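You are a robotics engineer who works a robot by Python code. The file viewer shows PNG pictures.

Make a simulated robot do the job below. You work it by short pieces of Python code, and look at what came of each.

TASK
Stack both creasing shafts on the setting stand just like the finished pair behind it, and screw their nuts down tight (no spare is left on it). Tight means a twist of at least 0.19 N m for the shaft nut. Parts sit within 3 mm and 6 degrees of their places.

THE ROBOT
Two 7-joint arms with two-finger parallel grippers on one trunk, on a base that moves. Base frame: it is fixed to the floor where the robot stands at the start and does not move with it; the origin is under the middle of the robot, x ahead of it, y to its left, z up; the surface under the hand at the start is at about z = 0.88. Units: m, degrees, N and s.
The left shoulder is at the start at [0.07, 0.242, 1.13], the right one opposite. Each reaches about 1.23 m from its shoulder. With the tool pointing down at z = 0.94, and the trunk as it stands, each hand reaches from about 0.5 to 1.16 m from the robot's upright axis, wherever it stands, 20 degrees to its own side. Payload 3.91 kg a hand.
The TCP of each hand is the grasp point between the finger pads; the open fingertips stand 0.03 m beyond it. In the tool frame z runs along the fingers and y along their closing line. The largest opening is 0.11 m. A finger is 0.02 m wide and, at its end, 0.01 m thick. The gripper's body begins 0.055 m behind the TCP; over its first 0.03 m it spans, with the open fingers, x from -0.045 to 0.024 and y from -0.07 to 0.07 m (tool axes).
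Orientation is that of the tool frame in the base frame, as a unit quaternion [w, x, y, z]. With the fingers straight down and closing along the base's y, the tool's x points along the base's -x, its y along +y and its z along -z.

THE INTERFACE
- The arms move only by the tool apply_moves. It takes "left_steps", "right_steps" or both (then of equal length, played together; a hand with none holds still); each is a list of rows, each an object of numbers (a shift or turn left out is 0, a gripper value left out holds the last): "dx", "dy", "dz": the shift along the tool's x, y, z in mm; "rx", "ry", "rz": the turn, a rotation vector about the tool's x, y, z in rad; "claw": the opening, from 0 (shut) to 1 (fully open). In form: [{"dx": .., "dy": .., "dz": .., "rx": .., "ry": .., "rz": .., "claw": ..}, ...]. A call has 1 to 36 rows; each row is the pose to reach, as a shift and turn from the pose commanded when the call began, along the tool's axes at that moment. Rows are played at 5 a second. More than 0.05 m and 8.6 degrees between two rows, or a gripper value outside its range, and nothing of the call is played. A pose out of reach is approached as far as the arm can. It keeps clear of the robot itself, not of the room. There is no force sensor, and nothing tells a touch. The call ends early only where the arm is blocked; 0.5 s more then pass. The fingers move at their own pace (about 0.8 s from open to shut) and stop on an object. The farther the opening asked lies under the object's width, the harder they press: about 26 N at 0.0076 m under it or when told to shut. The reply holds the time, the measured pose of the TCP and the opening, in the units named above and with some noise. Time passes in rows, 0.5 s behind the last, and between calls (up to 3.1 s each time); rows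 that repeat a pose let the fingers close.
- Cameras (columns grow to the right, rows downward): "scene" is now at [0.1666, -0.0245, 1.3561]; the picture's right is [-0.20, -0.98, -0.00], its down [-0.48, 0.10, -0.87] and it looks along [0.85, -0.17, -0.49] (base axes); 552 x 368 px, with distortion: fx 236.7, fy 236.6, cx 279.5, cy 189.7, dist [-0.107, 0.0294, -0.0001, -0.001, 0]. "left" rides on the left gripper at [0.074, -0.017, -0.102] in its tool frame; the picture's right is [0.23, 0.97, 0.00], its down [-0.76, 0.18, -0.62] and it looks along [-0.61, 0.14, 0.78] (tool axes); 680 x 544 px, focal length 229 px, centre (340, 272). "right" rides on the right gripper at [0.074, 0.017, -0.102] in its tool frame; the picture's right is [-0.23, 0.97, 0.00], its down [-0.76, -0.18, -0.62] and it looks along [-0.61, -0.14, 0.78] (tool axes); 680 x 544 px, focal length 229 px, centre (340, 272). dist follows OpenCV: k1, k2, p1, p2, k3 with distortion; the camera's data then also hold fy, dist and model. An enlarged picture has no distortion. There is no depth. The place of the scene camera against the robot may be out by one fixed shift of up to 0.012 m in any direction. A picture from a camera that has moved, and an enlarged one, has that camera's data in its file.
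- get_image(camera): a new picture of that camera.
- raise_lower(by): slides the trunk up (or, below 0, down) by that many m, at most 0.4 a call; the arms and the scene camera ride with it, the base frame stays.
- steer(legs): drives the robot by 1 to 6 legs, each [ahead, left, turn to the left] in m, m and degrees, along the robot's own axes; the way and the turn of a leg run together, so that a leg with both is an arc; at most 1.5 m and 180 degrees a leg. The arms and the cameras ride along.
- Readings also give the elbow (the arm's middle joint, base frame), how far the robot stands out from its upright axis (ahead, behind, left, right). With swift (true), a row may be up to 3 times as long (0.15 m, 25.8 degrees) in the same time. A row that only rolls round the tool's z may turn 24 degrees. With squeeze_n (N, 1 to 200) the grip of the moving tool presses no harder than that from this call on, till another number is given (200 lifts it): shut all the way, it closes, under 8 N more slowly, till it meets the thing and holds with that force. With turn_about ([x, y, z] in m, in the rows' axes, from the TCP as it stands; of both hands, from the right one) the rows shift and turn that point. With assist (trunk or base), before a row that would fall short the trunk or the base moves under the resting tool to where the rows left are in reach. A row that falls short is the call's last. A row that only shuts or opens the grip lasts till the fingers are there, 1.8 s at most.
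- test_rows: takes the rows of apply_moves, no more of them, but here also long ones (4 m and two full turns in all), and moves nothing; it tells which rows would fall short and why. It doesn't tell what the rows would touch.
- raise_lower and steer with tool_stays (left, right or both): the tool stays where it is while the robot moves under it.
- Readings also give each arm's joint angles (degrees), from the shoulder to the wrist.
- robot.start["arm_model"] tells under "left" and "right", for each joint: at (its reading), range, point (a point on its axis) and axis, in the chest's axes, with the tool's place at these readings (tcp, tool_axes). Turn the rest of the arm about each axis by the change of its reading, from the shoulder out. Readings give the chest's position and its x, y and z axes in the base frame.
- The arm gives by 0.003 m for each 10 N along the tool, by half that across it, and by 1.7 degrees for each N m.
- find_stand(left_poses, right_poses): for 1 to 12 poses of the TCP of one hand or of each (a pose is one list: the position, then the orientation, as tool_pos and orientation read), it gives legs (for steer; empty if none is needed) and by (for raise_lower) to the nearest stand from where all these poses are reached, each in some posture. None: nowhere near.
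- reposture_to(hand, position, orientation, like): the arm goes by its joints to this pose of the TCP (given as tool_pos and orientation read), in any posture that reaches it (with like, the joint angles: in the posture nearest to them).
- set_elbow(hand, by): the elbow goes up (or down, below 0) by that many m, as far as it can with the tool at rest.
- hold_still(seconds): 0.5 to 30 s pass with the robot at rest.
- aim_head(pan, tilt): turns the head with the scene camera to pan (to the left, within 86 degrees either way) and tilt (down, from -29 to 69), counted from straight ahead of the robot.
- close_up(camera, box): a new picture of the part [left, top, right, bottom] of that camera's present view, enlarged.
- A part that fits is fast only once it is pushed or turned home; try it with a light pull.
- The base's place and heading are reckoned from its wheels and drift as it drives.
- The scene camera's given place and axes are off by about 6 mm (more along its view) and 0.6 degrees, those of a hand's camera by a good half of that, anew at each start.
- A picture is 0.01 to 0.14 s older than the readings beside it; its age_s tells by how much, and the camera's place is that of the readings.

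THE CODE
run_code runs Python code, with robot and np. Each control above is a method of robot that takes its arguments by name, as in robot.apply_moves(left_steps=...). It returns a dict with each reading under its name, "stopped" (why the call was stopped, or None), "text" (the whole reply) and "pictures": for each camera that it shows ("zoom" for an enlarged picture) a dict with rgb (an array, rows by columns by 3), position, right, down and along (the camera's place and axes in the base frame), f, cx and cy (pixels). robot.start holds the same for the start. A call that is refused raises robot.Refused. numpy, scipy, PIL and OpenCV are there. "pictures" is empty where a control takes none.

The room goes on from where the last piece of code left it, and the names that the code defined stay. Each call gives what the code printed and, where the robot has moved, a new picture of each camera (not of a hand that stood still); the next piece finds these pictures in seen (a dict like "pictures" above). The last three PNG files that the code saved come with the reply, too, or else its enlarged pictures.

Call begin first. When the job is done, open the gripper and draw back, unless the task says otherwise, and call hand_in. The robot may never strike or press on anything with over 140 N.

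Request:
begin()

```text
The code runs in /workdir/runs/start0.
time: 0.0
left_tool_pos: [0.9109, 0.1005, 1.1583]
left_orientation: [0.0, 0.0, 1.0, 0.001]
left_finger_gap: 0.1101
left_joint angles: [92.4, 24.5, -67.9, 75.2, 85.7, -112.5, 50.1]
left_elbow: [0.5735, 0.4388, 1.1659]
right_tool_pos: [0.5844, -0.4532, 1.1782]
right_orientation: [0.0, 0.0, 1.0, 0.001]
right_finger_gap: 0.1099
right_joint angles: [-8.5, 119.2, 20.7, 118.5, -59.9, 84.9, -145.2]
right_elbow: [0.1422, -0.7093, 1.3982]
trunk travel left (down, up): [-0.575, 0.365]
robot x, y, heading: [-0.0046, 0.0007, 0.2]
stands out: [0.976, 0.27, 0.531, 0.811]
chest position: [0.0111, -0.0015, 1.1294]
chest axes: [[1.0, 0.0, -0.009], [0.0, 1.0, 0.0025], [0.009, -0.0025, 1.0]]
head pan, tilt: [-11.4, 29.0]
at 0 s; pictures: scene, right, left
```

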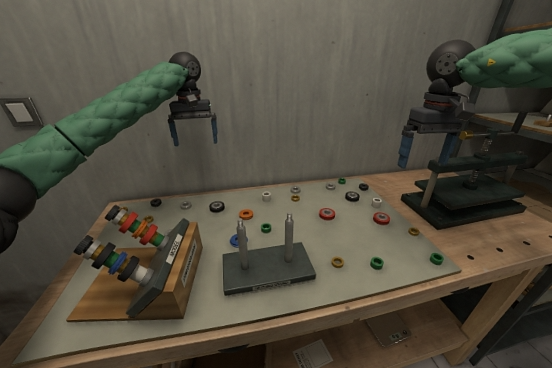

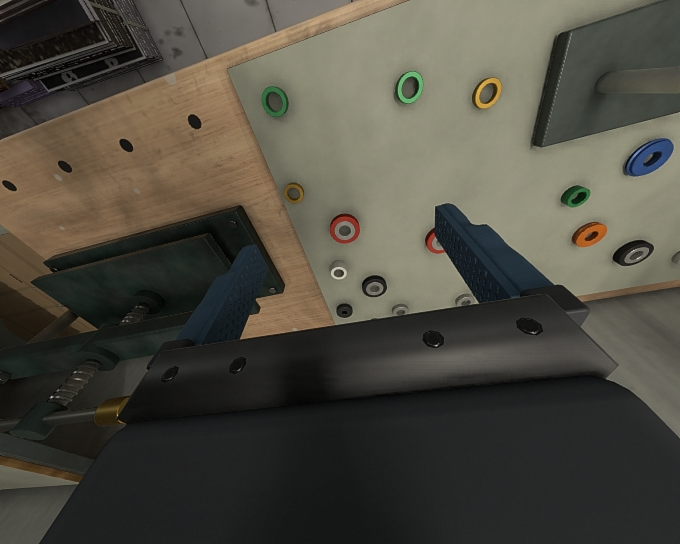

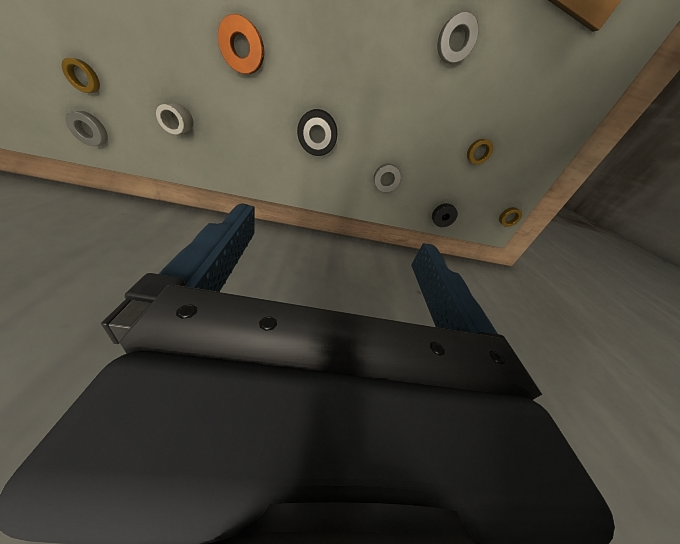

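```python
import os
print(os.getcwd())
print(robot.start.keys())
print(robot.start['arm_model'])
from PIL import Image
def save(p,name):
    Image.fromarray(p['rgb']).save(name)
r=robot.close_up(camera='scene',box=[60,190,210,330]); save(r['pictures']['zoom'],'a.png'); print(r['text'])
r=robot.close_up(camera='scene',box=[200,170,340,300]); save(r['pictures']['zoom'],'b.png')
r=robot.close_up(camera='scene',box=[310,160,460,280]); save(r['pictures']['zoom'],'c.png')
print({k:v for k,v in r['pictures']['zoom'].items() if k!='rgb'})
print({k:v for k,v in robot.start['pictures']['scene'].items() if k!='rgb'})
```

```text
/workdir/runs/start0
dict_keys(['stopped', 'text', 'time', 'left_tool_pos', 'left_orientation', 'left_finger_gap', 'left_joint angles', 'left_elbow', 'right_tool_pos', 'right_orientation', 'right_finger_gap', 'right_joint angles', 'right_elbow', 'trunk travel left (down, up)', 'robot x, y, heading', 'stands out', 'chest position', 'chest axes', 'head pan, tilt', 'pictures', 'arm_model'])
{'left': {'at': [92.4, 24.55, -67.94, 75.2, 85.73, -112.49, 50.15], 'range': [[-66.0, 170.0], [-23.0, 147.0], [-147.0, 147.0], [2.0, 144.0], [-164.0, 164.0], [-115.0, 115.0], [-172.0, 172.0]], 'point': [[0.0599, 0.1587, 0.0009], [0.0599, 0.2454, 0.0007], [0.2073, 0.3128, 0.008], [0.5647, 0.4389, 0.0398], [0.6874, 0.3487, 0.1008], [0.8861, 0.1084, 0.235], [0.887, 0.1082, 0.18]], 'axis': [[0.0, -1.0, 0.0025], [-0.0509, 0.0025, 0.9987], [-0.9084, -0.4156, -0.0452], [0.203, -0.344, -0.9168], [-0.5854, 0.7079, -0.3952], [-0.7676, -0.6408, -0.0108], [-0.0171, 0.0037, 0.9998]], 'slides': [False, False, False, False, False, False, False], 'tcp': [0.8893, 0.1077, 0.045], 'tool_axes': [[-0.9999, 0.0, -0.0171], [0.0001, 1.0, -0.0037], [0.0171, -0.0037, -0.9998]]}, 'right': {'at': [-8.47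, 119.23, 20.73, 118.48, -59.94, 84.9, -145.21], 'range': [[-66.0, 170.0], [-23.0, 147.0], [-147.0, 147.0], [2.0, 144.0], [-164.0, 164.0], [-115.0, 115.0], [-172.0, 172.0]], 'point': [[0.0599, -0.153, 0.0017], [0.0599, -0.2396, 0.0019], [0.0708, -0.381, 0.0807], [0.1324, -0.7045, 0.2712], [0.2826, -0.6391, 0.2779], [0.5608, -0.4463, 0.2518], [0.5618, -0.4466, 0.1968]], 'axis': [[0.0, -1.0, 0.0025], [-0.9904, 0.0004, 0.1384], [0.0676, -0.8714, 0.4859], [-0.2376, 0.4589, 0.8561], [0.8195, 0.5679, -0.0769], [-0.5703, 0.8213, -0.0134], [0.0175, -0.0042, -0.9998]], 'slides': [False, False, False, False, False, False, False], 'tcp': [0.5642, -0.4471, 0.0618], 'tool_axes': [[-0.9998, 0.0001, -0.0175], [0.0002, 1.0, -0.0042], [0.0175, -0.0042, -0.9998]]}}
2.41 times; it has an f, cx and cy of its own
{'position': array([ 0.1666, -0.0245,  1.3561]), 'right': array([-1.972e-01, -9.804e-01, -7.000e-04]), 'down': array([-0.4831,  0.0978, -0.8701]), 'along': array([ 0.8531, -0.1712, -0.4929]), 'f': 683.3, 'cx': -49.1, 'cy': 91.3, 'age_s': 0.092}
{'position': array([ 0.1666, -0.0245,  1.3561]), 'right': array([-1.972e-01, -9.804e-01, -7.000e-04]), 'down': array([-0.4831,  0.0978, -0.8701]), 'along': array([ 0.8531, -0.1712, -0.4929]), 'f': 236.7, 'cx': 279.5, 'cy': 189.7, 'fy': 236.6, 'dist': array([-1.07e-01,  2.94e-02, -1.00e-04, -1.00e-03,  0.00e+00]), 'model': 'radial', 'age_s': 0.092}
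at 0 s; pictures: a.png, b.png, c.png
```

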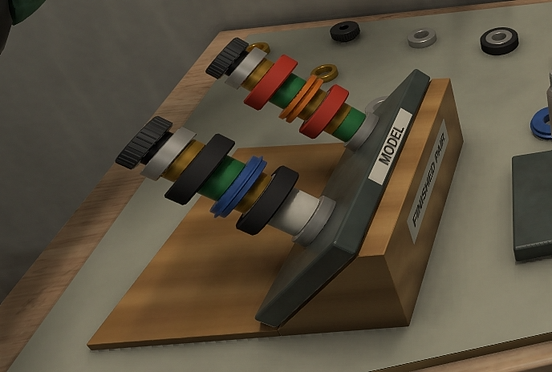

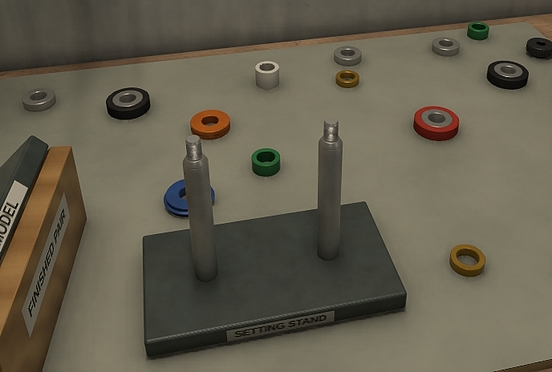

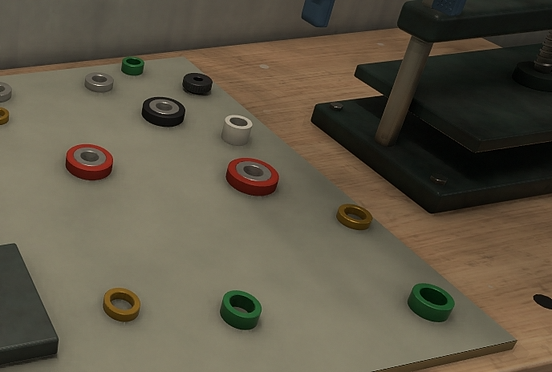

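```python
def zoom(cam,box,name,scale=1):
    r=robot.close_up(camera=cam,box=box); p=r['pictures']['zoom']
    im=Image.fromarray(p['rgb'])
    if scale!=1: im=im.resize((int(im.width*scale),int(im.height*scale)),Image.LANCZOS)
    im.save(name); return p
pa=zoom('scene',[70,230,162,292],'a.png',2)
pb=zoom('scene',[95,197,187,259],'b.png',2)
pc=zoom('scene',[130,180,260,260],'c.png',2)
```

```text
at 0 s; pictures: a.png, b.png, c.png
```

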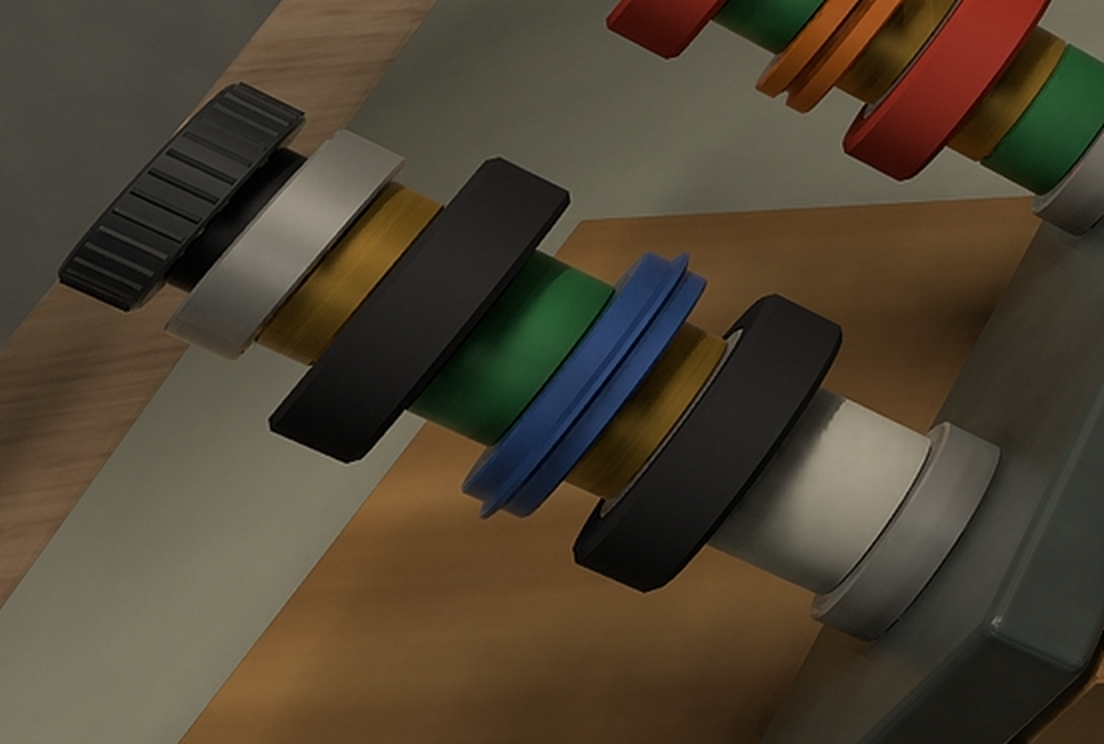

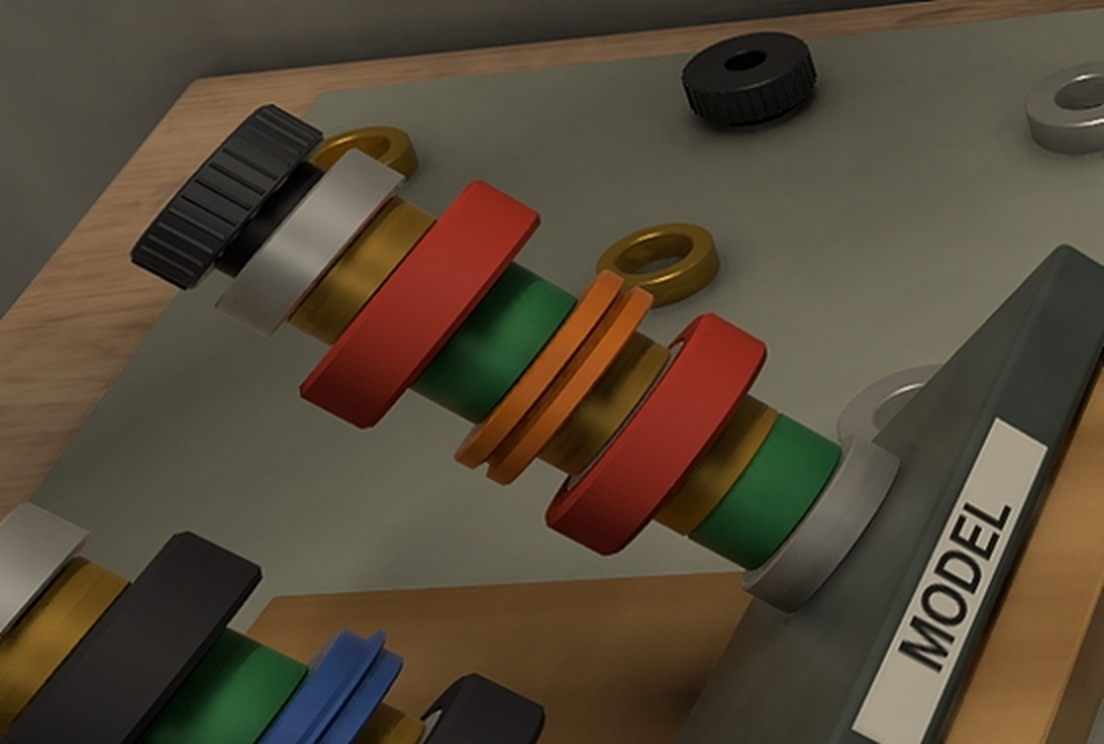

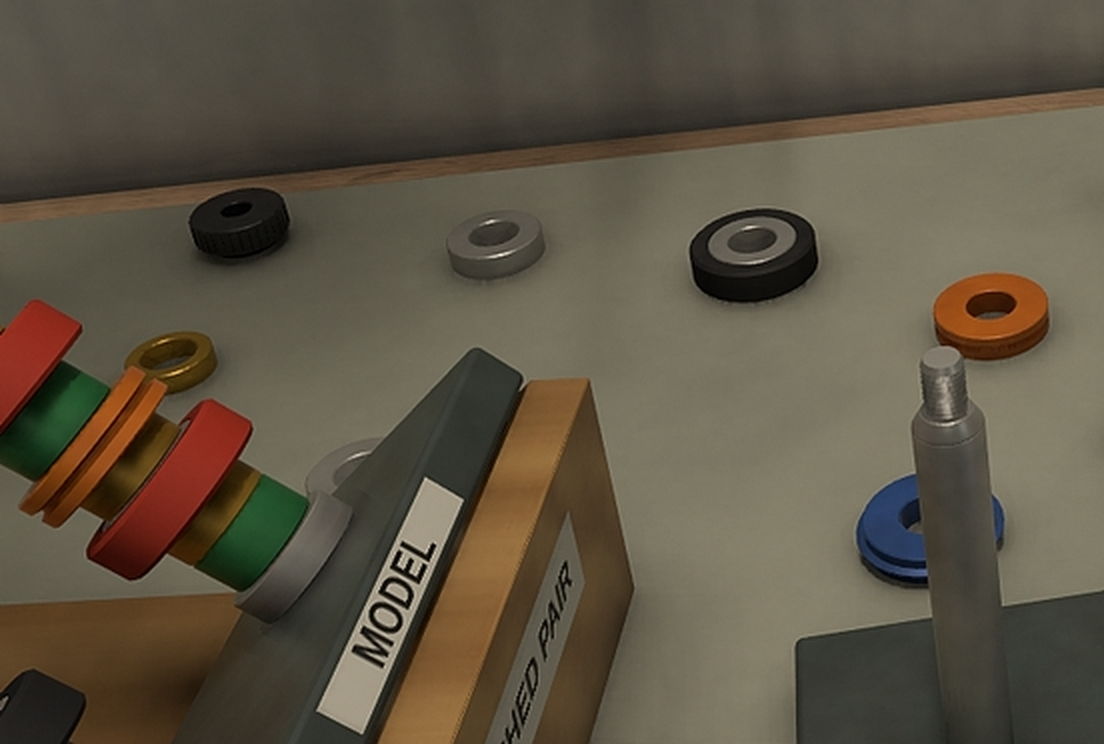

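```python
import cv2
from scipy.spatial.transform import Rotation as Rot
np.set_printoptions(precision=4,suppress=True,linewidth=160)
def ray(p,u,v):
    if 'dist' in p:
        K=np.array([[p['f'],0,p['cx']],[0,p.get('fy',p['f']),p['cy']],[0,0,1]])
        x,y=cv2.undistortPoints(np.array([[[u,v]]],float),K,np.array(p['dist']))[0,0]
    else:
        x=(u-p['cx'])/p['f']; y=(v-p['cy'])/p['f']
    d=x*p['right']+y*p['down']+p['along']
    return np.array(p['position']),d/np.linalg.norm(d)
def onz(p,u,v,z):
    o,d=ray(p,u,v); return o+d*(z-o[2])/d[2]
def proj(p,X):
    X=np.atleast_2d(X)-p['position']
    c=np.stack([X@p['right'],X@p['down'],X@p['along']],1)
    x=c[:,0]/c[:,2]; y=c[:,1]/c[:,2]
    if 'dist' in p:
        k1,k2,p1,p2,k3=p['dist']; r2=x*x+y*y; s=1+k1*r2+k2*r2*r2+k3*r2**3
        x,y=x*s+2*p1*x*y+p2*(r2+2*x*x), y*s+p1*(r2+2*y*y)+2*p2*x*y
    return np.stack([p['f']*x+p['cx'],p.get('fy',p['f'])*y+p['cy']],1)
S=robot.start['pictures']['scene']
px=dict(grey1=(186,205),grey2=(172,233),grey3=(295,189),grey4=(330,186),white1=(266,194),white2=(377,200),green1=(266,227),green2=(342,180),green3=(377,262),green4=(437,257),gold1=(295,197),gold2=(337,261),gold3=(414,230),gold4=(150,220),gold5=(124,209),black1=(217,205),black2=(352,196),red1=(327,212),red2=(381,217),orange=(247,212),blue=(237,240),nut1=(155,201),nut2=(364,185))
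rough={}
for k,(u,v) in px.items():
    rough[k]=onz(S,u,v,0.89); print(k,rough[k])
for k,(u,v,z) in dict(sL=(245,267,.9),sR=(289,259,.9),c1=(223,255,.9),c2=(303,243,.9),c3=(316,272,.9),c4=(223,290,.9),m1=(67,321,.88),m2=(184,319,.88),m3=(202,245,.88)).items():
    print(k,onz(S,u,v,z))
for k in robot.start:
    if k not in('pictures','arm_model','text'): print(k,robot.start[k])
for c in('left','right'):
    print({k:v for k,v in robot.start['pictures'][c].items() if k!='rgb'})
```

```text
grey1 [0.93   0.1694 0.89  ]
grey2 [0.7737 0.191  0.89  ]
grey3 [ 0.9666 -0.2486  0.89  ]
grey4 [ 0.9623 -0.397   0.89  ]
white1 [ 0.9506 -0.1285  0.89  ]
white2 [ 0.8229 -0.5317  0.89  ]
green1 [ 0.7492 -0.0982  0.89  ]
green2 [ 1.0033 -0.4694  0.89  ]
green3 [ 0.5419 -0.3627  0.89  ]
green4 [ 0.5178 -0.5381  0.89  ]
gold1 [ 0.9066 -0.2329  0.89  ]
gold2 [ 0.5693 -0.2598  0.89  ]
gold3 [ 0.6354 -0.5524  0.89  ]
gold4 [0.8574 0.2787 0.89  ]
gold5 [0.9457 0.3948 0.89  ]
black1 [0.9081 0.0568 0.89  ]
black2 [ 0.8695 -0.4506  0.89  ]
red1 [ 0.7882 -0.3159  0.89  ]
red2 [ 0.7217 -0.4857  0.89  ]
orange [ 0.8431 -0.0464  0.89  ]
blue [ 0.7054 -0.0059  0.89  ]
nut1 [0.9816 0.2923 0.89  ]
nut2 [ 0.9421 -0.5423  0.89  ]
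sL [ 0.5884 -0.0211  0.9   ]
sR [ 0.5935 -0.1352  0.9   ]
c1 [0.6409 0.0333 0.9   ]
c2 [ 0.6448 -0.1877  0.9   ]
c3 [ 0.5378 -0.1899  0.9   ]
c4 [0.5287 0.0336 0.9   ]
m1 [0.5172 0.3727 0.88  ]
m2 [0.4835 0.1191 0.88  ]
m3 [0.7138 0.0968 0.88  ]
stopped None
time 0.0
left_tool_pos [0.9109, 0.1005, 1.1583]
left_orientation [0.0, 0.0, 1.0, 0.001]
left_finger_gap 0.1101
left_joint angles [92.4, 24.5, -67.9, 75.2, 85.7, -112.5, 50.1]
left_elbow [0.5735, 0.4388, 1.1659]
right_tool_pos [0.5844, -0.4532, 1.1782]
right_orientation [0.0, 0.0, 1.0, 0.001]
right_finger_gap 0.1099
right_joint angles [-8.5, 119.2, 20.7, 118.5, -59.9, 84.9, -145.2]
right_elbow [0.1422, -0.7093, 1.3982]
trunk travel left (down, up) [-0.575, 0.365]
robot x, y, heading [-0.0046, 0.0007, 0.2]
stands out [0.976, 0.27, 0.531, 0.811]
chest position [0.0111, -0.0015, 1.1294]
chest axes [[1.0, 0.0, -0.009], [0.0, 1.0, 0.0025], [0.009, -0.0025, 1.0]]
head pan, tilt [-11.4, 29.0]
{'position': array([0.8356, 0.0847, 1.2594]), 'right': array([-0.2279,  0.9737,  0.0027]), 'down': array([0.7625, 0.1767, 0.6225]), 'along': array([ 0.6056,  0.144 , -0.7826]), 'f': 228.8, 'cx': 340.0, 'cy': 272.0, 'age_s': 0.11}
{'position': array([ 0.512 , -0.4349,  1.2789]), 'right': array([0.2266, 0.974 , 0.0002]), 'down': array([ 0.7614, -0.1772,  0.6236]), 'along': array([ 0.6074, -0.1412, -0.7818]), 'f': 228.8, 'cx': 340.0, 'cy': 272.0, 'age_s': 0.118}
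at 0 s; pictures: none, as the robot has not moved
```

```python
import pickle
def q2R(q): return Rot.from_quat([q[1],q[2],q[3],q[0]]).as_matrix()
def R2q(R):
    q=Rot.from_matrix(R).as_quat(); return [float(q[3]),float(q[0]),float(q[1]),float(q[2])]
RD=np.array([[-1.,0,0],[0,1,0],[0,0,-1]])
def Rz(a): return Rot.from_euler('z',a,degrees=True).as_matrix()
def Ry(a): return Rot.from_euler('y',a,degrees=True).as_matrix()
def Rx(a): return Rot.from_euler('x',a,degrees=True).as_matrix()
def ori(yaw=0,tilt=0):
    # tilt>0: fingers lean forward (away from camera side... camera comes lower); tilt<0: camera goes over the top
    return Rz(yaw)@RD@Ry(-tilt)
last=dict(robot.start)
def meas(h,r=None):
    r=r or last
    return np.array(r[h+'_tool_pos']),q2R(r[h+'_orientation'])
print(ori(0,30)[:,2], ori(0,-30)[:,2])
r=robot.aim_head(pan=-50,tilt=25); last=r
p=robot.get_image(camera='scene')['pictures']['scene']; Image.fromarray(p['rgb']).resize((1104,736)).save('a.png')
r=robot.aim_head(pan=35,tilt=30); last=r
p=robot.get_image(camera='scene')['pictures']['scene']; Image.fromarray(p['rgb']).resize((1104,736)).save('b.png')
r=robot.aim_head(pan=-11.4,tilt=35); last=r
print(r['text'])
print(r['pictures'].keys())
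```

```text
[ 0.5    0.    -0.866] [-0.5    0.    -0.866]
time: 5.0
left_tool_pos: [0.9109, 0.1006, 1.1583]
left_orientation: [-0.001, 0.0, 1.0, 0.001]
left_finger_gap: 0.1101
left_joint angles: [92.4, 24.5, -68.0, 75.2, 85.7, -112.6, 50.1]
left_elbow: [0.5735, 0.4388, 1.1659]
right_tool_pos: [0.5841, -0.4528, 1.1784]
right_orientation: [-0.001, 0.0, 1.0, 0.001]
right_finger_gap: 0.1099
right_joint angles: [-8.5, 119.2, 20.8, 118.5, -59.9, 84.9, -145.2]
right_elbow: [0.1434, -0.7072, 1.3946]
trunk travel left (down, up): [-0.575, 0.365]
robot x, y, heading: [-0.0046, 0.0007, 0.2]
stands out: [0.976, 0.27, 0.531, 0.811]
chest position: [0.0111, -0.0015, 1.1294]
chest axes: [[1.0, 0.0, -0.009], [0.0, 1.0, 0.0025], [0.009, -0.0025, 1.0]]
head pan, tilt: [-11.4, 35.0]
dict_keys([])
at 5 s; pictures: scene, a.png, b.png
```

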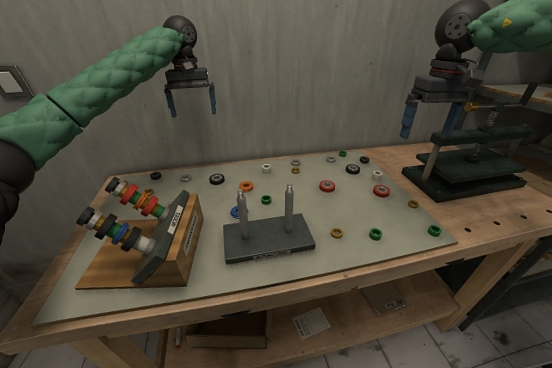

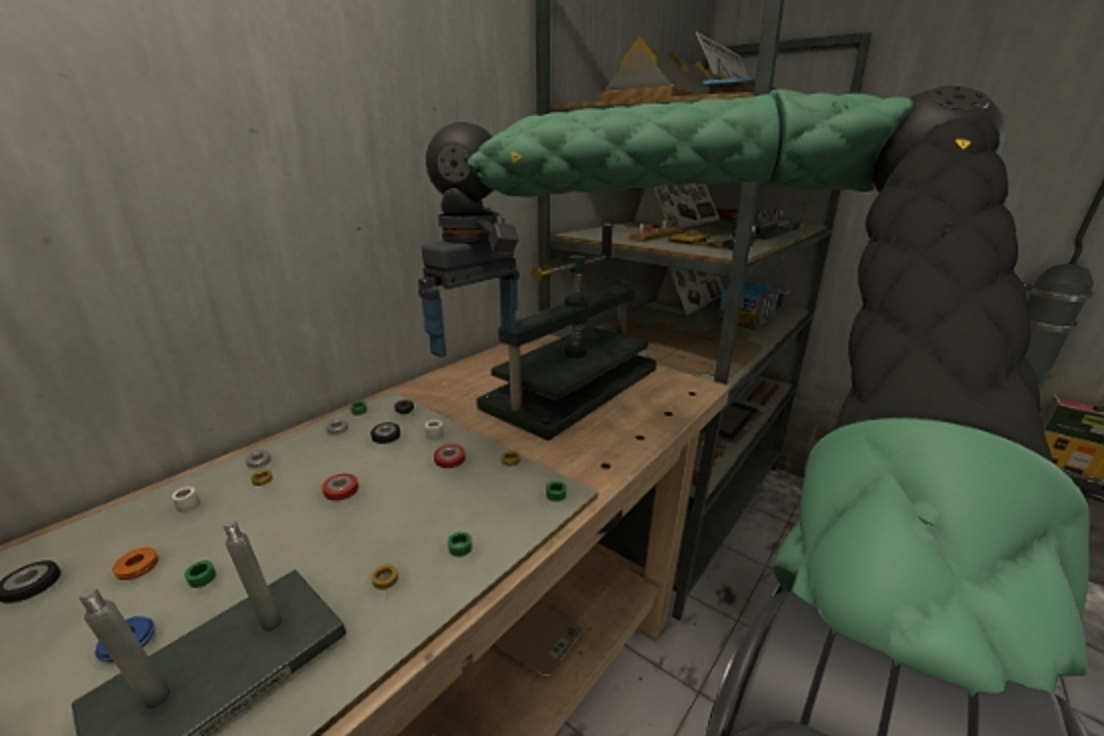

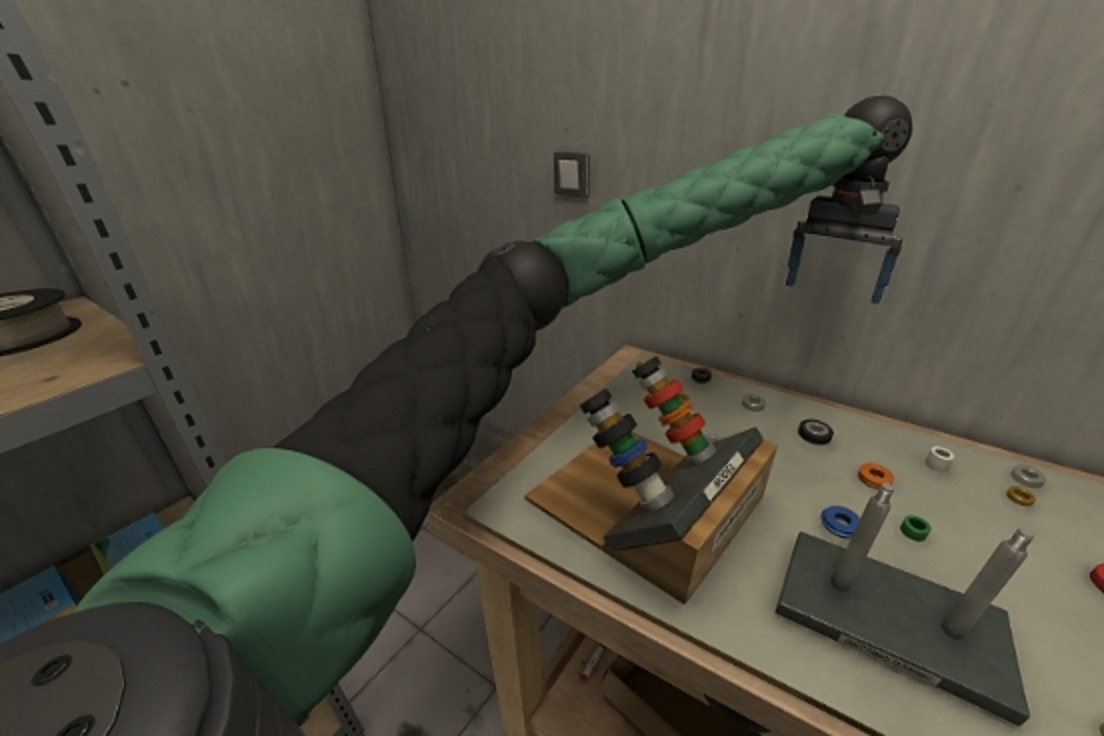

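```python
from scipy.spatial.transform import Slerp
cmd={h:list(meas(h)) for h in('left','right')}
claw={'left':1.0,'right':1.0}
def rows_for(h,way,step=0.04,astep=8.0):
    # way: list of (pos,R,claw or None[,step])
    p0,R0=cmd[h]; rows=[]; pp,RR=p0,R0
    for w in way:
        p=np.array(w[0],float); R=w[1]; c=w[2] if len(w)>2 else None; st=w[3] if len(w)>3 else step
        rv=Rot.from_matrix(RR.T@R).as_rotvec(); ang=np.degrees(np.linalg.norm(rv))
        ast=astep
        if ang>1 and np.linalg.norm(rv[:2])<1e-4 and np.linalg.norm(p-pp)<1e-6: ast=max(astep,20) if astep>=8 else astep
        n=max(1,int(np.ceil(np.linalg.norm(p-pp)/st-1e-9)),int(np.ceil(ang/ast-1e-9)))
        for i in range(1,n+1):
            pi=pp+(p-pp)*i/n; Ri=RR@Rot.from_rotvec(rv*i/n).as_matrix()
            rows.append((pi,Ri,c))
        pp,RR=p,R
    return rows
def enc(h,rows):
    p0,R0=cmd[h]; out=[]
    for pi,Ri,c in rows:
        d=R0.T@(pi-p0)*1000; rv=Rot.from_matrix(R0.T@Ri).as_rotvec()
        o=dict(dx=float(d[0]),dy=float(d[1]),dz=float(d[2]),rx=float(rv[0]),ry=float(rv[1]),rz=float(rv[2]))
        if c is not None: o['claw']=float(c)
        out.append(o)
    return out
class Stop(Exception): pass
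def play(h,rows,**kw):
    global last
    i=0
    while i<len(rows):
        ch=rows[i:i+36]
        # keep each call's turn under 170 deg
        for j,(pi,Ri,c) in enumerate(ch):
            if np.degrees(Rot.from_matrix(cmd[h][1].T@Ri).magnitude())>170: ch=ch[:j]; break
        r=robot.apply_moves(**{h+'_steps':enc(h,ch)},**kw); last=r; i+=len(ch)
        for _,_,c in ch:
            if c is not None: claw[h]=c
        if r['stopped']:
            cmd[h]=list(meas(h)); print('STOPPED',r['text']); raise Stop(r['stopped'])
        cmd[h]=[ch[-1][0].copy(),ch[-1][1].copy()]
    return r
def go(h,p=None,R=None,c=None,step=0.04,astep=8.0,**kw):
    p=cmd[h][0] if p is None else p; R=cmd[h][1] if R is None else R
    return play(h,rows_for(h,[(p,R,c)],step,astep),**kw)
def test(h,way):
    p0,R0=cmd[h]
    r=robot.test_rows(**{h+'_steps':enc(h,[(np.array(w[0],float),w[1],None) for w in way])}); return r['text']
def st(h):
    p,R=meas(h); e=(p-cmd[h][0])*1000; a=np.degrees(Rot.from_matrix(R@cmd[h][1].T).as_rotvec())
    print(h,'pos',p,'err mm',e.round(2),'deg',a.round(2),'gap',last[h+'_finger_gap'],'J',last[h+'_joint angles'],'elb',last[h+'_elbow'],'chest',last['chest position'],'base',last['robot x, y, heading'])
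def pic(cam): return robot.get_image(camera=cam)['pictures'][cam]
r=go('right',[0.60,-0.30,1.16],ori(0,0)); st('right'); print(r['text']); print(r['pictures'].keys())
g=robot.get_image(camera='right'); print(g.keys(), g['text'])
```

```text
right pos [ 0.5992 -0.2992  1.1656] err mm [-0.8  0.8  5.6] deg [ 0.11  0.11 -0.  ] gap 0.1099 J [-19.5, 132.8, 31.3, 122.1, -53.0, 73.6, -134.0] elb [0.229, -0.6283, 1.4775] chest [0.0103, -0.002, 1.1299] base [-0.0046, 0.0007, 0.2]
time: 7.0
left_tool_pos: [0.9108, 0.1006, 1.1584]
left_orientation: [-0.001, 0.0, 1.0, 0.001]
left_finger_gap: 0.1101
left_joint angles: [92.5, 24.5, -68.0, 75.2, 85.7, -112.6, 50.3]
left_elbow: [0.5759, 0.4371, 1.1651]
right_tool_pos: [0.5992, -0.2992, 1.1656]
right_orientation: [-0.001, 0.0, 1.0, 0.001]
right_finger_gap: 0.1099
right_joint angles: [-19.5, 132.8, 31.3, 122.1, -53.0, 73.6, -134.0]
right_elbow: [0.229, -0.6283, 1.4775]
right joints allow a turn about the tool's z of: [310.0, -40.0]
trunk travel left (down, up): [-0.575, 0.365]
robot x, y, heading: [-0.0046, 0.0007, 0.2]
stands out: [0.976, 0.27, 0.531, 0.728]
chest position: [0.0103, -0.002, 1.1299]
chest axes: [[1.0, 0.0001, -0.0094], [-0.0001, 1.0, 0.0016], [0.0094, -0.0016, 1.0]]
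head pan, tilt: [-11.4, 35.0]
dict_keys([])
dict_keys(['stopped', 'text', 'taken', 'pictures']) taken
at 7 s; pictures: scene, right
```

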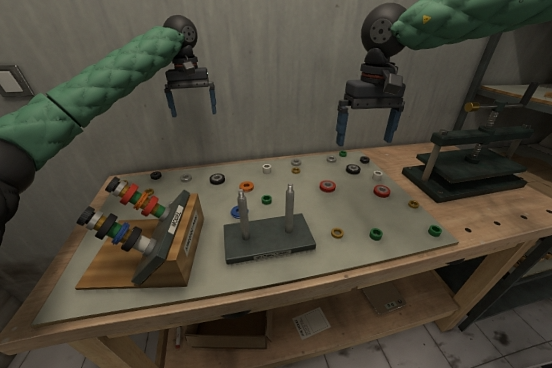

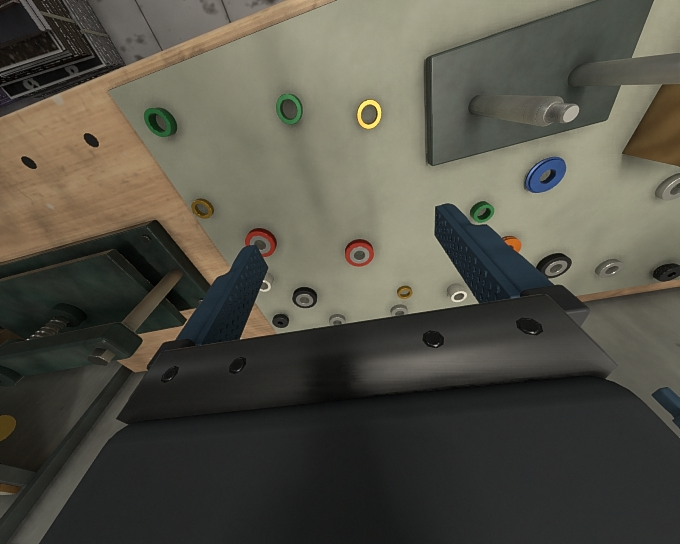

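```python
def hold(s=0.5):
    global last
    last=robot.hold_still(seconds=s); return last
for i in range(4):
    hold(); st('right')
go('right'); st('right')
for i in range(3):
    p=pic('right'); print(p['position'],p['along'],p['age_s'])
```

```text
right pos [ 0.5991 -0.2988  1.1652] err mm [-0.9  1.2  5.2] deg [ 0.11  0.11 -0.  ] gap 0.1099 J [-19.5, 132.8, 31.4, 122.2, -53.0, 73.5, -134.0] elb [0.229, -0.6283, 1.4775] chest [0.0103, -0.002, 1.1299] base [-0.0046, 0.0007, 0.2]
right pos [ 0.599  -0.299   1.1653] err mm [-1.   1.   5.3] deg [ 0.11  0.11 -0.  ] gap 0.1099 J [-19.5, 132.8, 31.3, 122.2, -53.0, 73.5, -134.0] elb [0.229, -0.6283, 1.4775] chest [0.0103, -0.002, 1.1299] base [-0.0046, 0.0007, 0.2]
right pos [ 0.599  -0.299   1.1652] err mm [-1.   1.   5.2] deg [ 0.11  0.11 -0.  ] gap 0.1099 J [-19.5, 132.8, 31.3, 122.2, -53.0, 73.5, -134.0] elb [0.229, -0.6283, 1.4775] chest [0.0103, -0.002, 1.1299] base [-0.0046, 0.0007, 0.2]
right pos [ 0.599  -0.2989  1.1652] err mm [-1.   1.1  5.2] deg [ 0.11  0.11 -0.  ] gap 0.1099 J [-19.5, 132.8, 31.3, 122.2, -53.0, 73.5, -134.0] elb [0.229, -0.6283, 1.4775] chest [0.0103, -0.002, 1.1299] base [-0.0046, 0.0007, 0.2]
right pos [ 0.599  -0.2989  1.1653] err mm [-1.   1.1  5.3] deg [ 0.11  0.11 -0.  ] gap 0.1099 J [-19.5, 132.8, 31.3, 122.2, -53.0, 73.5, -134.0] elb [0.229, -0.6283, 1.4775] chest [0.0103, -0.002, 1.1299] base [-0.0046, 0.0007, 0.2]
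[ 0.5255 -0.2819  1.2668] [ 0.6065 -0.1401 -0.7827] 0.09
[ 0.5255 -0.2819  1.2668] [ 0.6065 -0.1401 -0.7827] 0.09
[ 0.5255 -0.2819  1.2668] [ 0.6065 -0.1401 -0.7827] 0.09
at 9 s; pictures: scene
```

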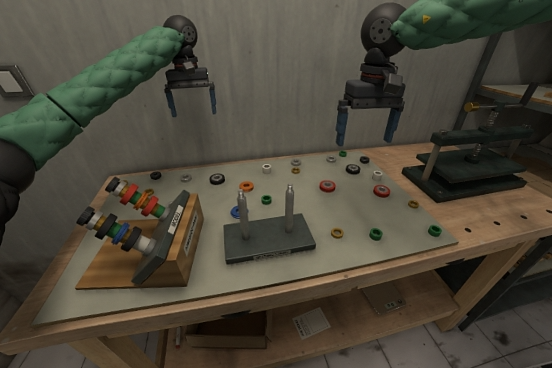

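```python
views=[]
def grab(h,zooms=True):
    p=pic(h); p['tcp']=meas(h); p['hand']=h; return p
for P in ([0.70,-0.30,1.16],[0.80,-0.30,1.14],[0.80,-0.40,1.10],[0.70,-0.35,1.10]):
    go('right',P); st('right'); views.append(grab('right'))
```

```text
right pos [ 0.6999 -0.3006  1.1629] err mm [-0.1 -0.6  2.9] deg [-0. -0. -0.] gap 0.1099 J [-32.3, 134.5, 40.2, 109.7, -56.1, 77.1, -136.8] elb [0.3035, -0.6115, 1.4466] chest [0.0117, -0.0012, 1.1302] base [-0.0047, 0.0007, 0.2]
right pos [ 0.8025 -0.3005  1.1405] err mm [ 2.5 -0.5  0.5] deg [-0.   -0.23 -0.  ] gap 0.1099 J [-42.8, 139.1, 44.6, 96.4, -57.4, 77.4, -142.0] elb [0.3783, -0.5793, 1.426] chest [0.0116, -0.001, 1.1301] base [-0.0046, 0.0007, 0.2]
right pos [ 0.8022 -0.4001  1.1029] err mm [ 2.2 -0.1  2.9] deg [-0.   -0.23 -0.  ] gap 0.1099 J [-43.2, 132.1, 41.1, 95.5, -61.7, 77.5, -148.5] elb [0.3524, -0.6247, 1.3883] chest [0.0118, -0.0016, 1.1304] base [-0.0046, 0.0007, 0.2]
right pos [ 0.6985 -0.3517  1.1044] err mm [-1.5 -1.7  4.4] deg [-0.11 -0.34 -0.  ] gap 0.1099 J [-36.0, 128.0, 39.7, 111.6, -63.5, 76.5, -137.6] elb [0.3014, -0.6525, 1.399] chest [0.0108, -0.002, 1.1296] base [-0.0046, 0.0007, 0.2]
at 14 s; pictures: scene, right
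```

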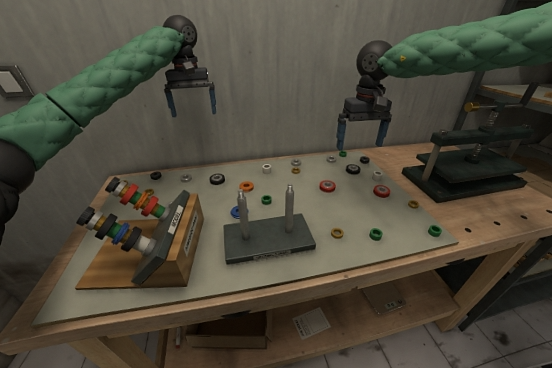

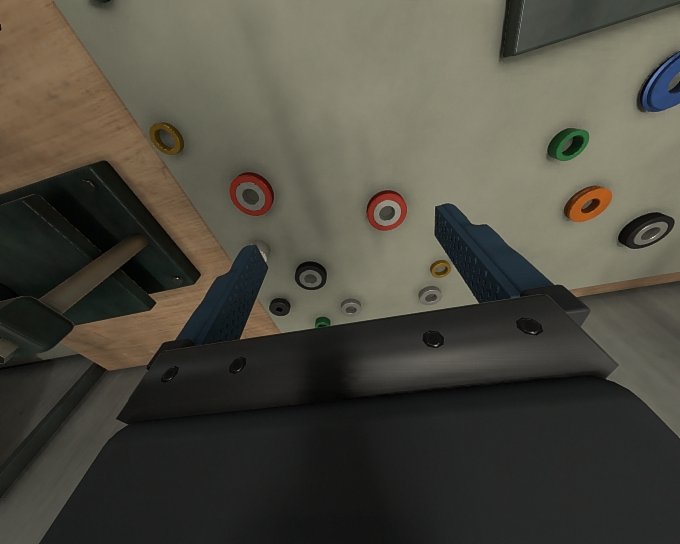

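```python
T=np.array([0.70,-0.35,1.10])
for i in range(4):
    e=meas('right')[0]-T
    go('right',cmd['right'][0]-e); print('res',((meas('right')[0]-T)*1000).round(2), last['time'])
for d in ([0,0,-.01],[0,0,-.01],[0,0,-.01],[0,0,-.01],[0,0,.01],[0,0,.01],[0.001,0,0],[0.001,0,0],[-.001,0,0],[-.001,0,0],[0,.001,0],[0,.001,0],[0,-.001,0],[0,-.001,0]):
    a=meas('right')[0]; go('right',cmd['right'][0]+d); print(d,((meas('right')[0]-a)*1000).round(2))
st('right')
```

```text
res [ 1.4  0.1 -1.8] 15.0
res [ 0.7  1.  -0.8] 15.7
res [-0.7 -0.2 -1. ] 16.1
res [-0.5  1.9  1.5] 16.6
[0, 0, -0.01] [  0.2   0.5 -11.3]
[0, 0, -0.01] [-1.3 -1.4 -9.2]
[0, 0, -0.01] [ -0.4  -0.5 -10.1]
[0, 0, -0.01] [  2.    1.  -10.2]
[0, 0, 0.01] [-1.8 -1.6 11.4]
[0, 0, 0.01] [ 1.9 -1.   9.1]
[0.001, 0, 0] [ 1.6  3.1 -0.6]
[0.001, 0, 0] [ 0.3 -1.2 -1.5]
[-0.001, 0, 0] [0.1 0.  0.1]
[-0.001, 0, 0] [-2.1 -0.4  0.1]
[0, 0.001, 0] [-0.5  0.7  1.9]
[0, 0.001, 0] [0.5 0.1 0.2]
[0, -0.001, 0] [ 0.6  1.4 -0.1]
[0, -0.001, 0] [ 1.5 -2.6 -1.3]
right pos [ 0.7021 -0.35    1.08  ] err mm [ 2.  -0.8  0.8] deg [-0.   -0.23 -0.  ] gap 0.1099 J [-37.8, 128.0, 39.3, 112.2, -64.8, 74.6, -136.9] elb [0.3091, -0.6525, 1.3887] chest [0.0111, -0.0015, 1.1307] base [-0.0046, 0.0007, 0.2]
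at 25 s; pictures: scene, right
```

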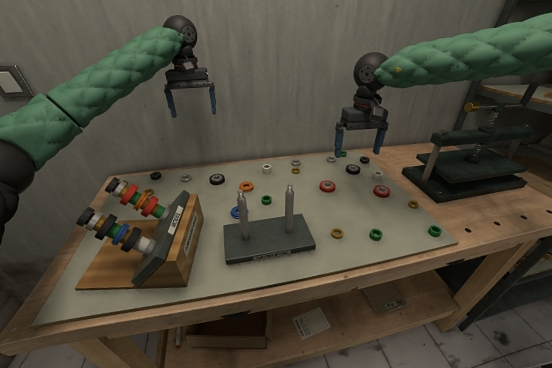

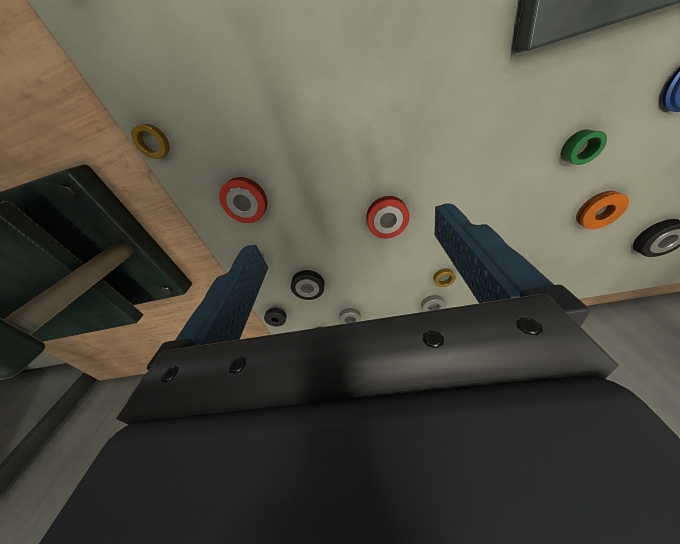

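```python
def zoom_at(cam,X,half=None,rad=None,base=None):
    p=base or pic(cam); u,v=proj(p,X)[0]; H,W=p['rgb'].shape[:2]
    if half is None:
        half=max(W/12, p['f']*rad/((np.array(X)-p['position'])@p['along'])) if rad else W/12
    hw=half; hh=half*H/W
    u=min(max(u,hw),W-hw); v=min(max(v,hh),H-hh)
    return robot.close_up(camera=cam,box=[float(u-hw),float(v-hh),float(u+hw),float(v+hh)])['pictures']['zoom']
def redc(p):
    a=p['rgb'].astype(float); m=((a[...,0]>1.8*a[...,1])&(a[...,0]>1.8*a[...,2])&(a[...,0]>40)).astype(np.uint8)
    cs,_=cv2.findContours(m,cv2.RETR_EXTERNAL,cv2.CHAIN_APPROX_NONE); c=max(cs,key=cv2.contourArea); M=cv2.moments(c)
    return M['m10']/M['m00'],M['m01']/M['m00']
for d in ([0,0,0],[0.001,0,0],[0.001,0,0],[-.001,0,0],[-.001,0,0],[0,.001,0],[0,.001,0],[0,-.001,0],[0,-.001,0],[0,0,0],[0,0,0]):
    go('right',cmd['right'][0]+d)
    z=zoom_at('right',[0.78,-0.315,0.885]); u,v=redc(z)
    W=onz(z,u,v,0.885)
    z2=dict(z); z2['position']=cmd['right'][0]+cmd['right'][1]@np.array([.074,.017,-.102]); z2['right']=z['right']
    print(d,((meas('right')[0]-cmd['right'][0])*1000).round(2),last['right_orientation'],'W by reading',(W*1000).round(2),'by cmd',(onz(z2,u,v,.885)*1000).round(2),z['along'],z['age_s'])
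save(z,'a.png'); print(z['f'],z['cx'],z['cy'],z['rgb'].shape)
```

```text
[0, 0, 0] [ 1.8 -0.8  0.9] [0.002, 0.0, 1.0, 0.0] W by reading [ 777.13 -298.95  885.  ] by cmd [ 777.92 -299.04  885.  ] [ 0.6099 -0.1422 -0.7796] 0.113
[0.001, 0, 0] [ 0.9 -0.8  0.8] [0.002, 0.0, 1.0, 0.0] W by reading [ 777.12 -298.93  885.  ] by cmd [ 778.81 -299.02  885.  ] [ 0.6097 -0.1423 -0.7797] 0.113
[0.001, 0, 0] [ 0.4 -0.8  1.7] [0.002, 0.0, 1.0, 0.0] W by reading [ 776.97 -298.21  885.  ] by cmd [ 777.77 -299.07  885.  ] [ 0.6082 -0.1423 -0.7809] 0.113
[-0.001, 0, 0] [-0.2 -0.1  1.6] [0.002, 0.0, 1.0, 0.0] W by reading [ 778.99 -297.99  885.  ] by cmd [ 778.32 -298.56  885.  ] [ 0.6097 -0.1423 -0.7797] 0.113
[-0.001, 0, 0] [ 1.  -0.   1.5] [0.002, 0.0, 1.0, 0.0] W by reading [ 779.43 -298.14  885.  ] by cmd [ 777.61 -298.69  885.  ] [ 0.6094 -0.1424 -0.7799] 0.112
[0, 0.001, 0] [-0.4  0.5  1.7] [0.002, 0.0, 1.0, 0.0] W by reading [ 778.21 -298.54  885.  ] by cmd [ 778.53 -298.61  885.  ] [ 0.6091 -0.1424 -0.7801] 0.112
[0, 0.001, 0] [-0.4 -0.5  1.7] [0.002, 0.0, 1.0, 0.0] W by reading [ 778.04 -299.25  885.  ] by cmd [ 778.37 -298.32  885.  ] [ 0.6092 -0.1422 -0.7802] 0.112
[0, -0.001, 0] [-0.4  0.4  1.7] [0.002, 0.0, 1.0, 0.0] W by reading [ 778.09 -299.14  885.  ] by cmd [ 778.32 -299.2   885.  ] [ 0.6092 -0.1422 -0.7801] 0.112
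[0, -0.001, 0] [-0.4  1.4  1.7] [0.002, 0.0, 1.0, 0.0] W by reading [ 778.06 -299.16  885.  ] by cmd [ 778.29 -300.22  885.  ] [ 0.6092 -0.1422 -0.7801] 0.111
[0, 0, 0] [-0.4  1.4  1.7] [0.002, 0.0, 1.0, 0.0] W by reading [ 778.16 -299.11  885.  ] by cmd [ 778.39 -300.17  885.  ] [ 0.6092 -0.1422 -0.7801] 0.111
[0, 0, 0] [-0.4  1.4  1.7] [0.002, 0.0, 1.0, 0.0] W by reading [ 778.11 -299.13  885.  ] by cmd [ 778.33 -300.19  885.  ] [ 0.6092 -0.1422 -0.7801] 0.111
1372.0 124.1 574.5 (544, 680, 3)
at 29 s; pictures: scene, a.png
```

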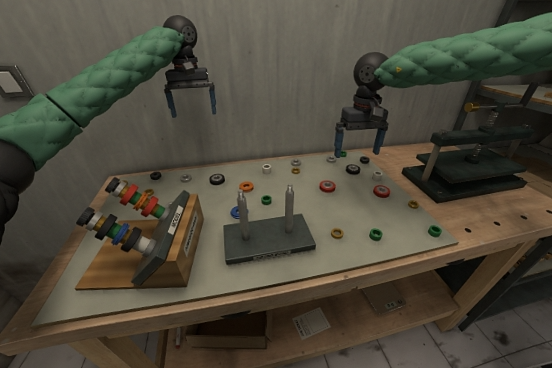

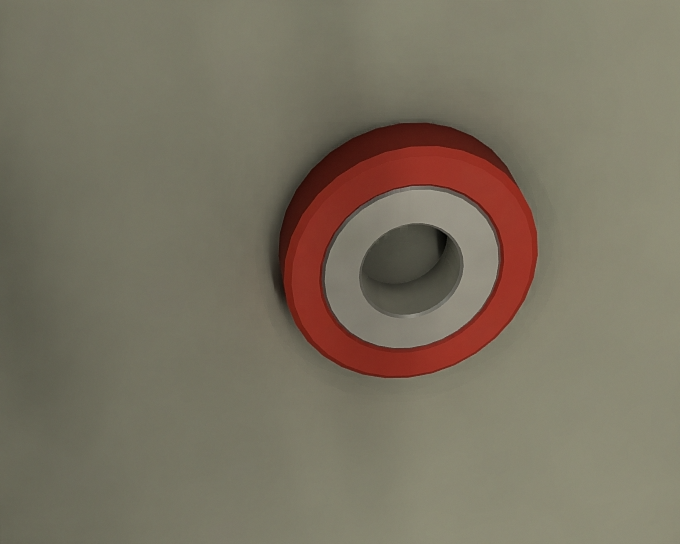

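```python
for d in ([0,0,0],[0.002,0,0],[0.002,0,0],[-.002,0,0],[-.002,0,0],[0,.002,0],[0,.002,0],[0,-.002,0],[0,-.002,0],[0.01,0,0],[-0.01,0,0],[0,0.01,0],[0,-.01,0],[0,0,.01],[0,0,-.01]):
    go('right',cmd['right'][0]+d); e1=((meas('right')[0]-cmd['right'][0])*1000).round(1); hold(1.0)
    z=zoom_at('right',[0.78,-0.30,0.885]); u,v=redc(z)
    W=onz(z,u,v,0.885)
    print(d,e1,((meas('right')[0]-cmd['right'][0])*1000).round(1),'W',(W*1000).round(2),z['along'],last['right_joint angles'],last['chest position'])
```

```text
[0, 0, 0] [-0.4  1.4  1.7] [-0.4  1.4  1.7] W [ 778.12 -299.14  885.  ] [ 0.6092 -0.1422 -0.7801] [-37.7, 128.1, 39.3, 112.3, -64.8, 74.6, -136.8] [0.011, -0.0015, 1.1307]
[0.002, 0, 0] [0.2 1.9 2. ] [0.  2.  2.1] W [ 778.52 -298.13  885.  ] [ 0.6104 -0.1404 -0.7795] [-37.9, 128.2, 39.4, 111.9, -64.7, 74.6, -137.0] [0.011, -0.0015, 1.1307]
[0.002, 0, 0] [0.8 0.8 2.3] [0.8 0.8 2.4] W [ 776.82 -298.08  885.  ] [ 0.6083 -0.1418 -0.7809] [-38.0, 128.4, 39.4, 111.6, -64.6, 74.6, -137.1] [0.0111, -0.0015, 1.1307]
[-0.002, 0, 0] [-0.1  0.4  0.9] [0.1 0.4 0.5] W [ 777.82 -298.27  885.  ] [ 0.6095 -0.1415 -0.78  ] [-37.9, 128.3, 39.3, 111.9, -64.7, 74.5, -137.0] [0.011, -0.0015, 1.1307]
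[-0.002, 0, 0] [0.1 0.5 1. ] [0.3 0.5 0.9] W [ 778.96 -298.18  885.  ] [ 0.6111 -0.1433 -0.7784] [-37.7, 128.1, 39.2, 112.1, -64.7, 74.6, -136.9] [0.011, -0.0015, 1.1307]
[0, 0.002, 0] [0.8 1.3 1.9] [0.9 1.3 1.9] W [ 777.7  -298.17  885.  ] [ 0.6101 -0.1408 -0.7797] [-37.7, 128.3, 39.3, 112.2, -64.7, 74.5, -136.7] [0.011, -0.0015, 1.1307]
[0, 0.002, 0] [-0.1 -0.3  2. ] [-0.2 -0.4  2.1] W [ 779.36 -298.97  885.  ] [ 0.6103 -0.1409 -0.7795] [-37.8, 128.4, 39.4, 112.2, -64.6, 74.4, -136.6] [0.011, -0.0015, 1.1307]
[0, -0.002, 0] [ 0.4 -2.4  0.6] [ 0.9 -2.3  0.7] W [ 778.34 -299.12  885.  ] [ 0.6083 -0.1428 -0.7807] [-37.7, 128.2, 39.2, 112.1, -64.7, 74.5, -136.9] [0.011, -0.0015, 1.1307]
[0, -0.002, 0] [-0.7  1.4 -0.2] [-0.7  1.4 -0.1] W [ 778.93 -298.05  885.  ] [ 0.6102 -0.1425 -0.7793] [-37.7, 128.1, 39.2, 112.2, -64.8, 74.5, -136.9] [0.011, -0.0015, 1.1307]
[0.01, 0, 0] [-1.2  0.1  0.3] [-1.1  0.2  0.5] W [ 776.3  -297.04  885.  ] [ 0.6091 -0.1407 -0.7805] [-38.4, 128.8, 39.3, 110.9, -64.5, 74.3, -137.6] [0.0111, -0.0015, 1.1307]
[-0.01, 0, 0] [ 0.3 -0.1  1.7] [ 0.6 -0.   1.4] W [ 776.72 -299.65  885.  ] [ 0.6082 -0.1422 -0.781 ] [-37.9, 128.0, 39.6, 112.1, -64.8, 74.8, -136.8] [0.0111, -0.0019, 1.1298]
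[0, 0.01, 0] [0.5 2.2 1.2] [ 0.6 -0.3  0.8] W [ 779.46 -299.75  885.  ] [ 0.6095 -0.1417 -0.78  ] [-38.2, 128.8, 39.9, 112.3, -64.5, 74.3, -136.1] [0.011, -0.0036, 1.1275]
[0, -0.01, 0] [2.4 0.7 1.9] [2.3 0.7 1.7] W [ 778.06 -298.42  885.  ] [ 0.6096 -0.1425 -0.7797] [-37.8, 128.1, 39.5, 112.0, -64.7, 74.7, -136.9] [0.011, -0.0036, 1.1275]
[0, 0, 0.01] [ 1.4 -0.7  1.8] [ 1.3 -0.7  1.8] W [ 777.5  -299.88  885.  ] [ 0.6103 -0.1424 -0.7793] [-37.2, 128.1, 39.7, 111.7, -64.1, 75.5, -137.2] [0.011, -0.0036, 1.1275]
[0, 0, -0.01] [2.  0.1 1.1] [1.9 0.2 1.2] W [ 777.54 -298.02  885.  ] [ 0.61   -0.1416 -0.7796] [-37.8, 128.2, 39.4, 112.0, -64.7, 74.7, -137.0] [0.011, -0.0036, 1.1275]
at 53 s; pictures: scene, 139_zoom.png, 143_zoom.png, 147_zoom.png
```

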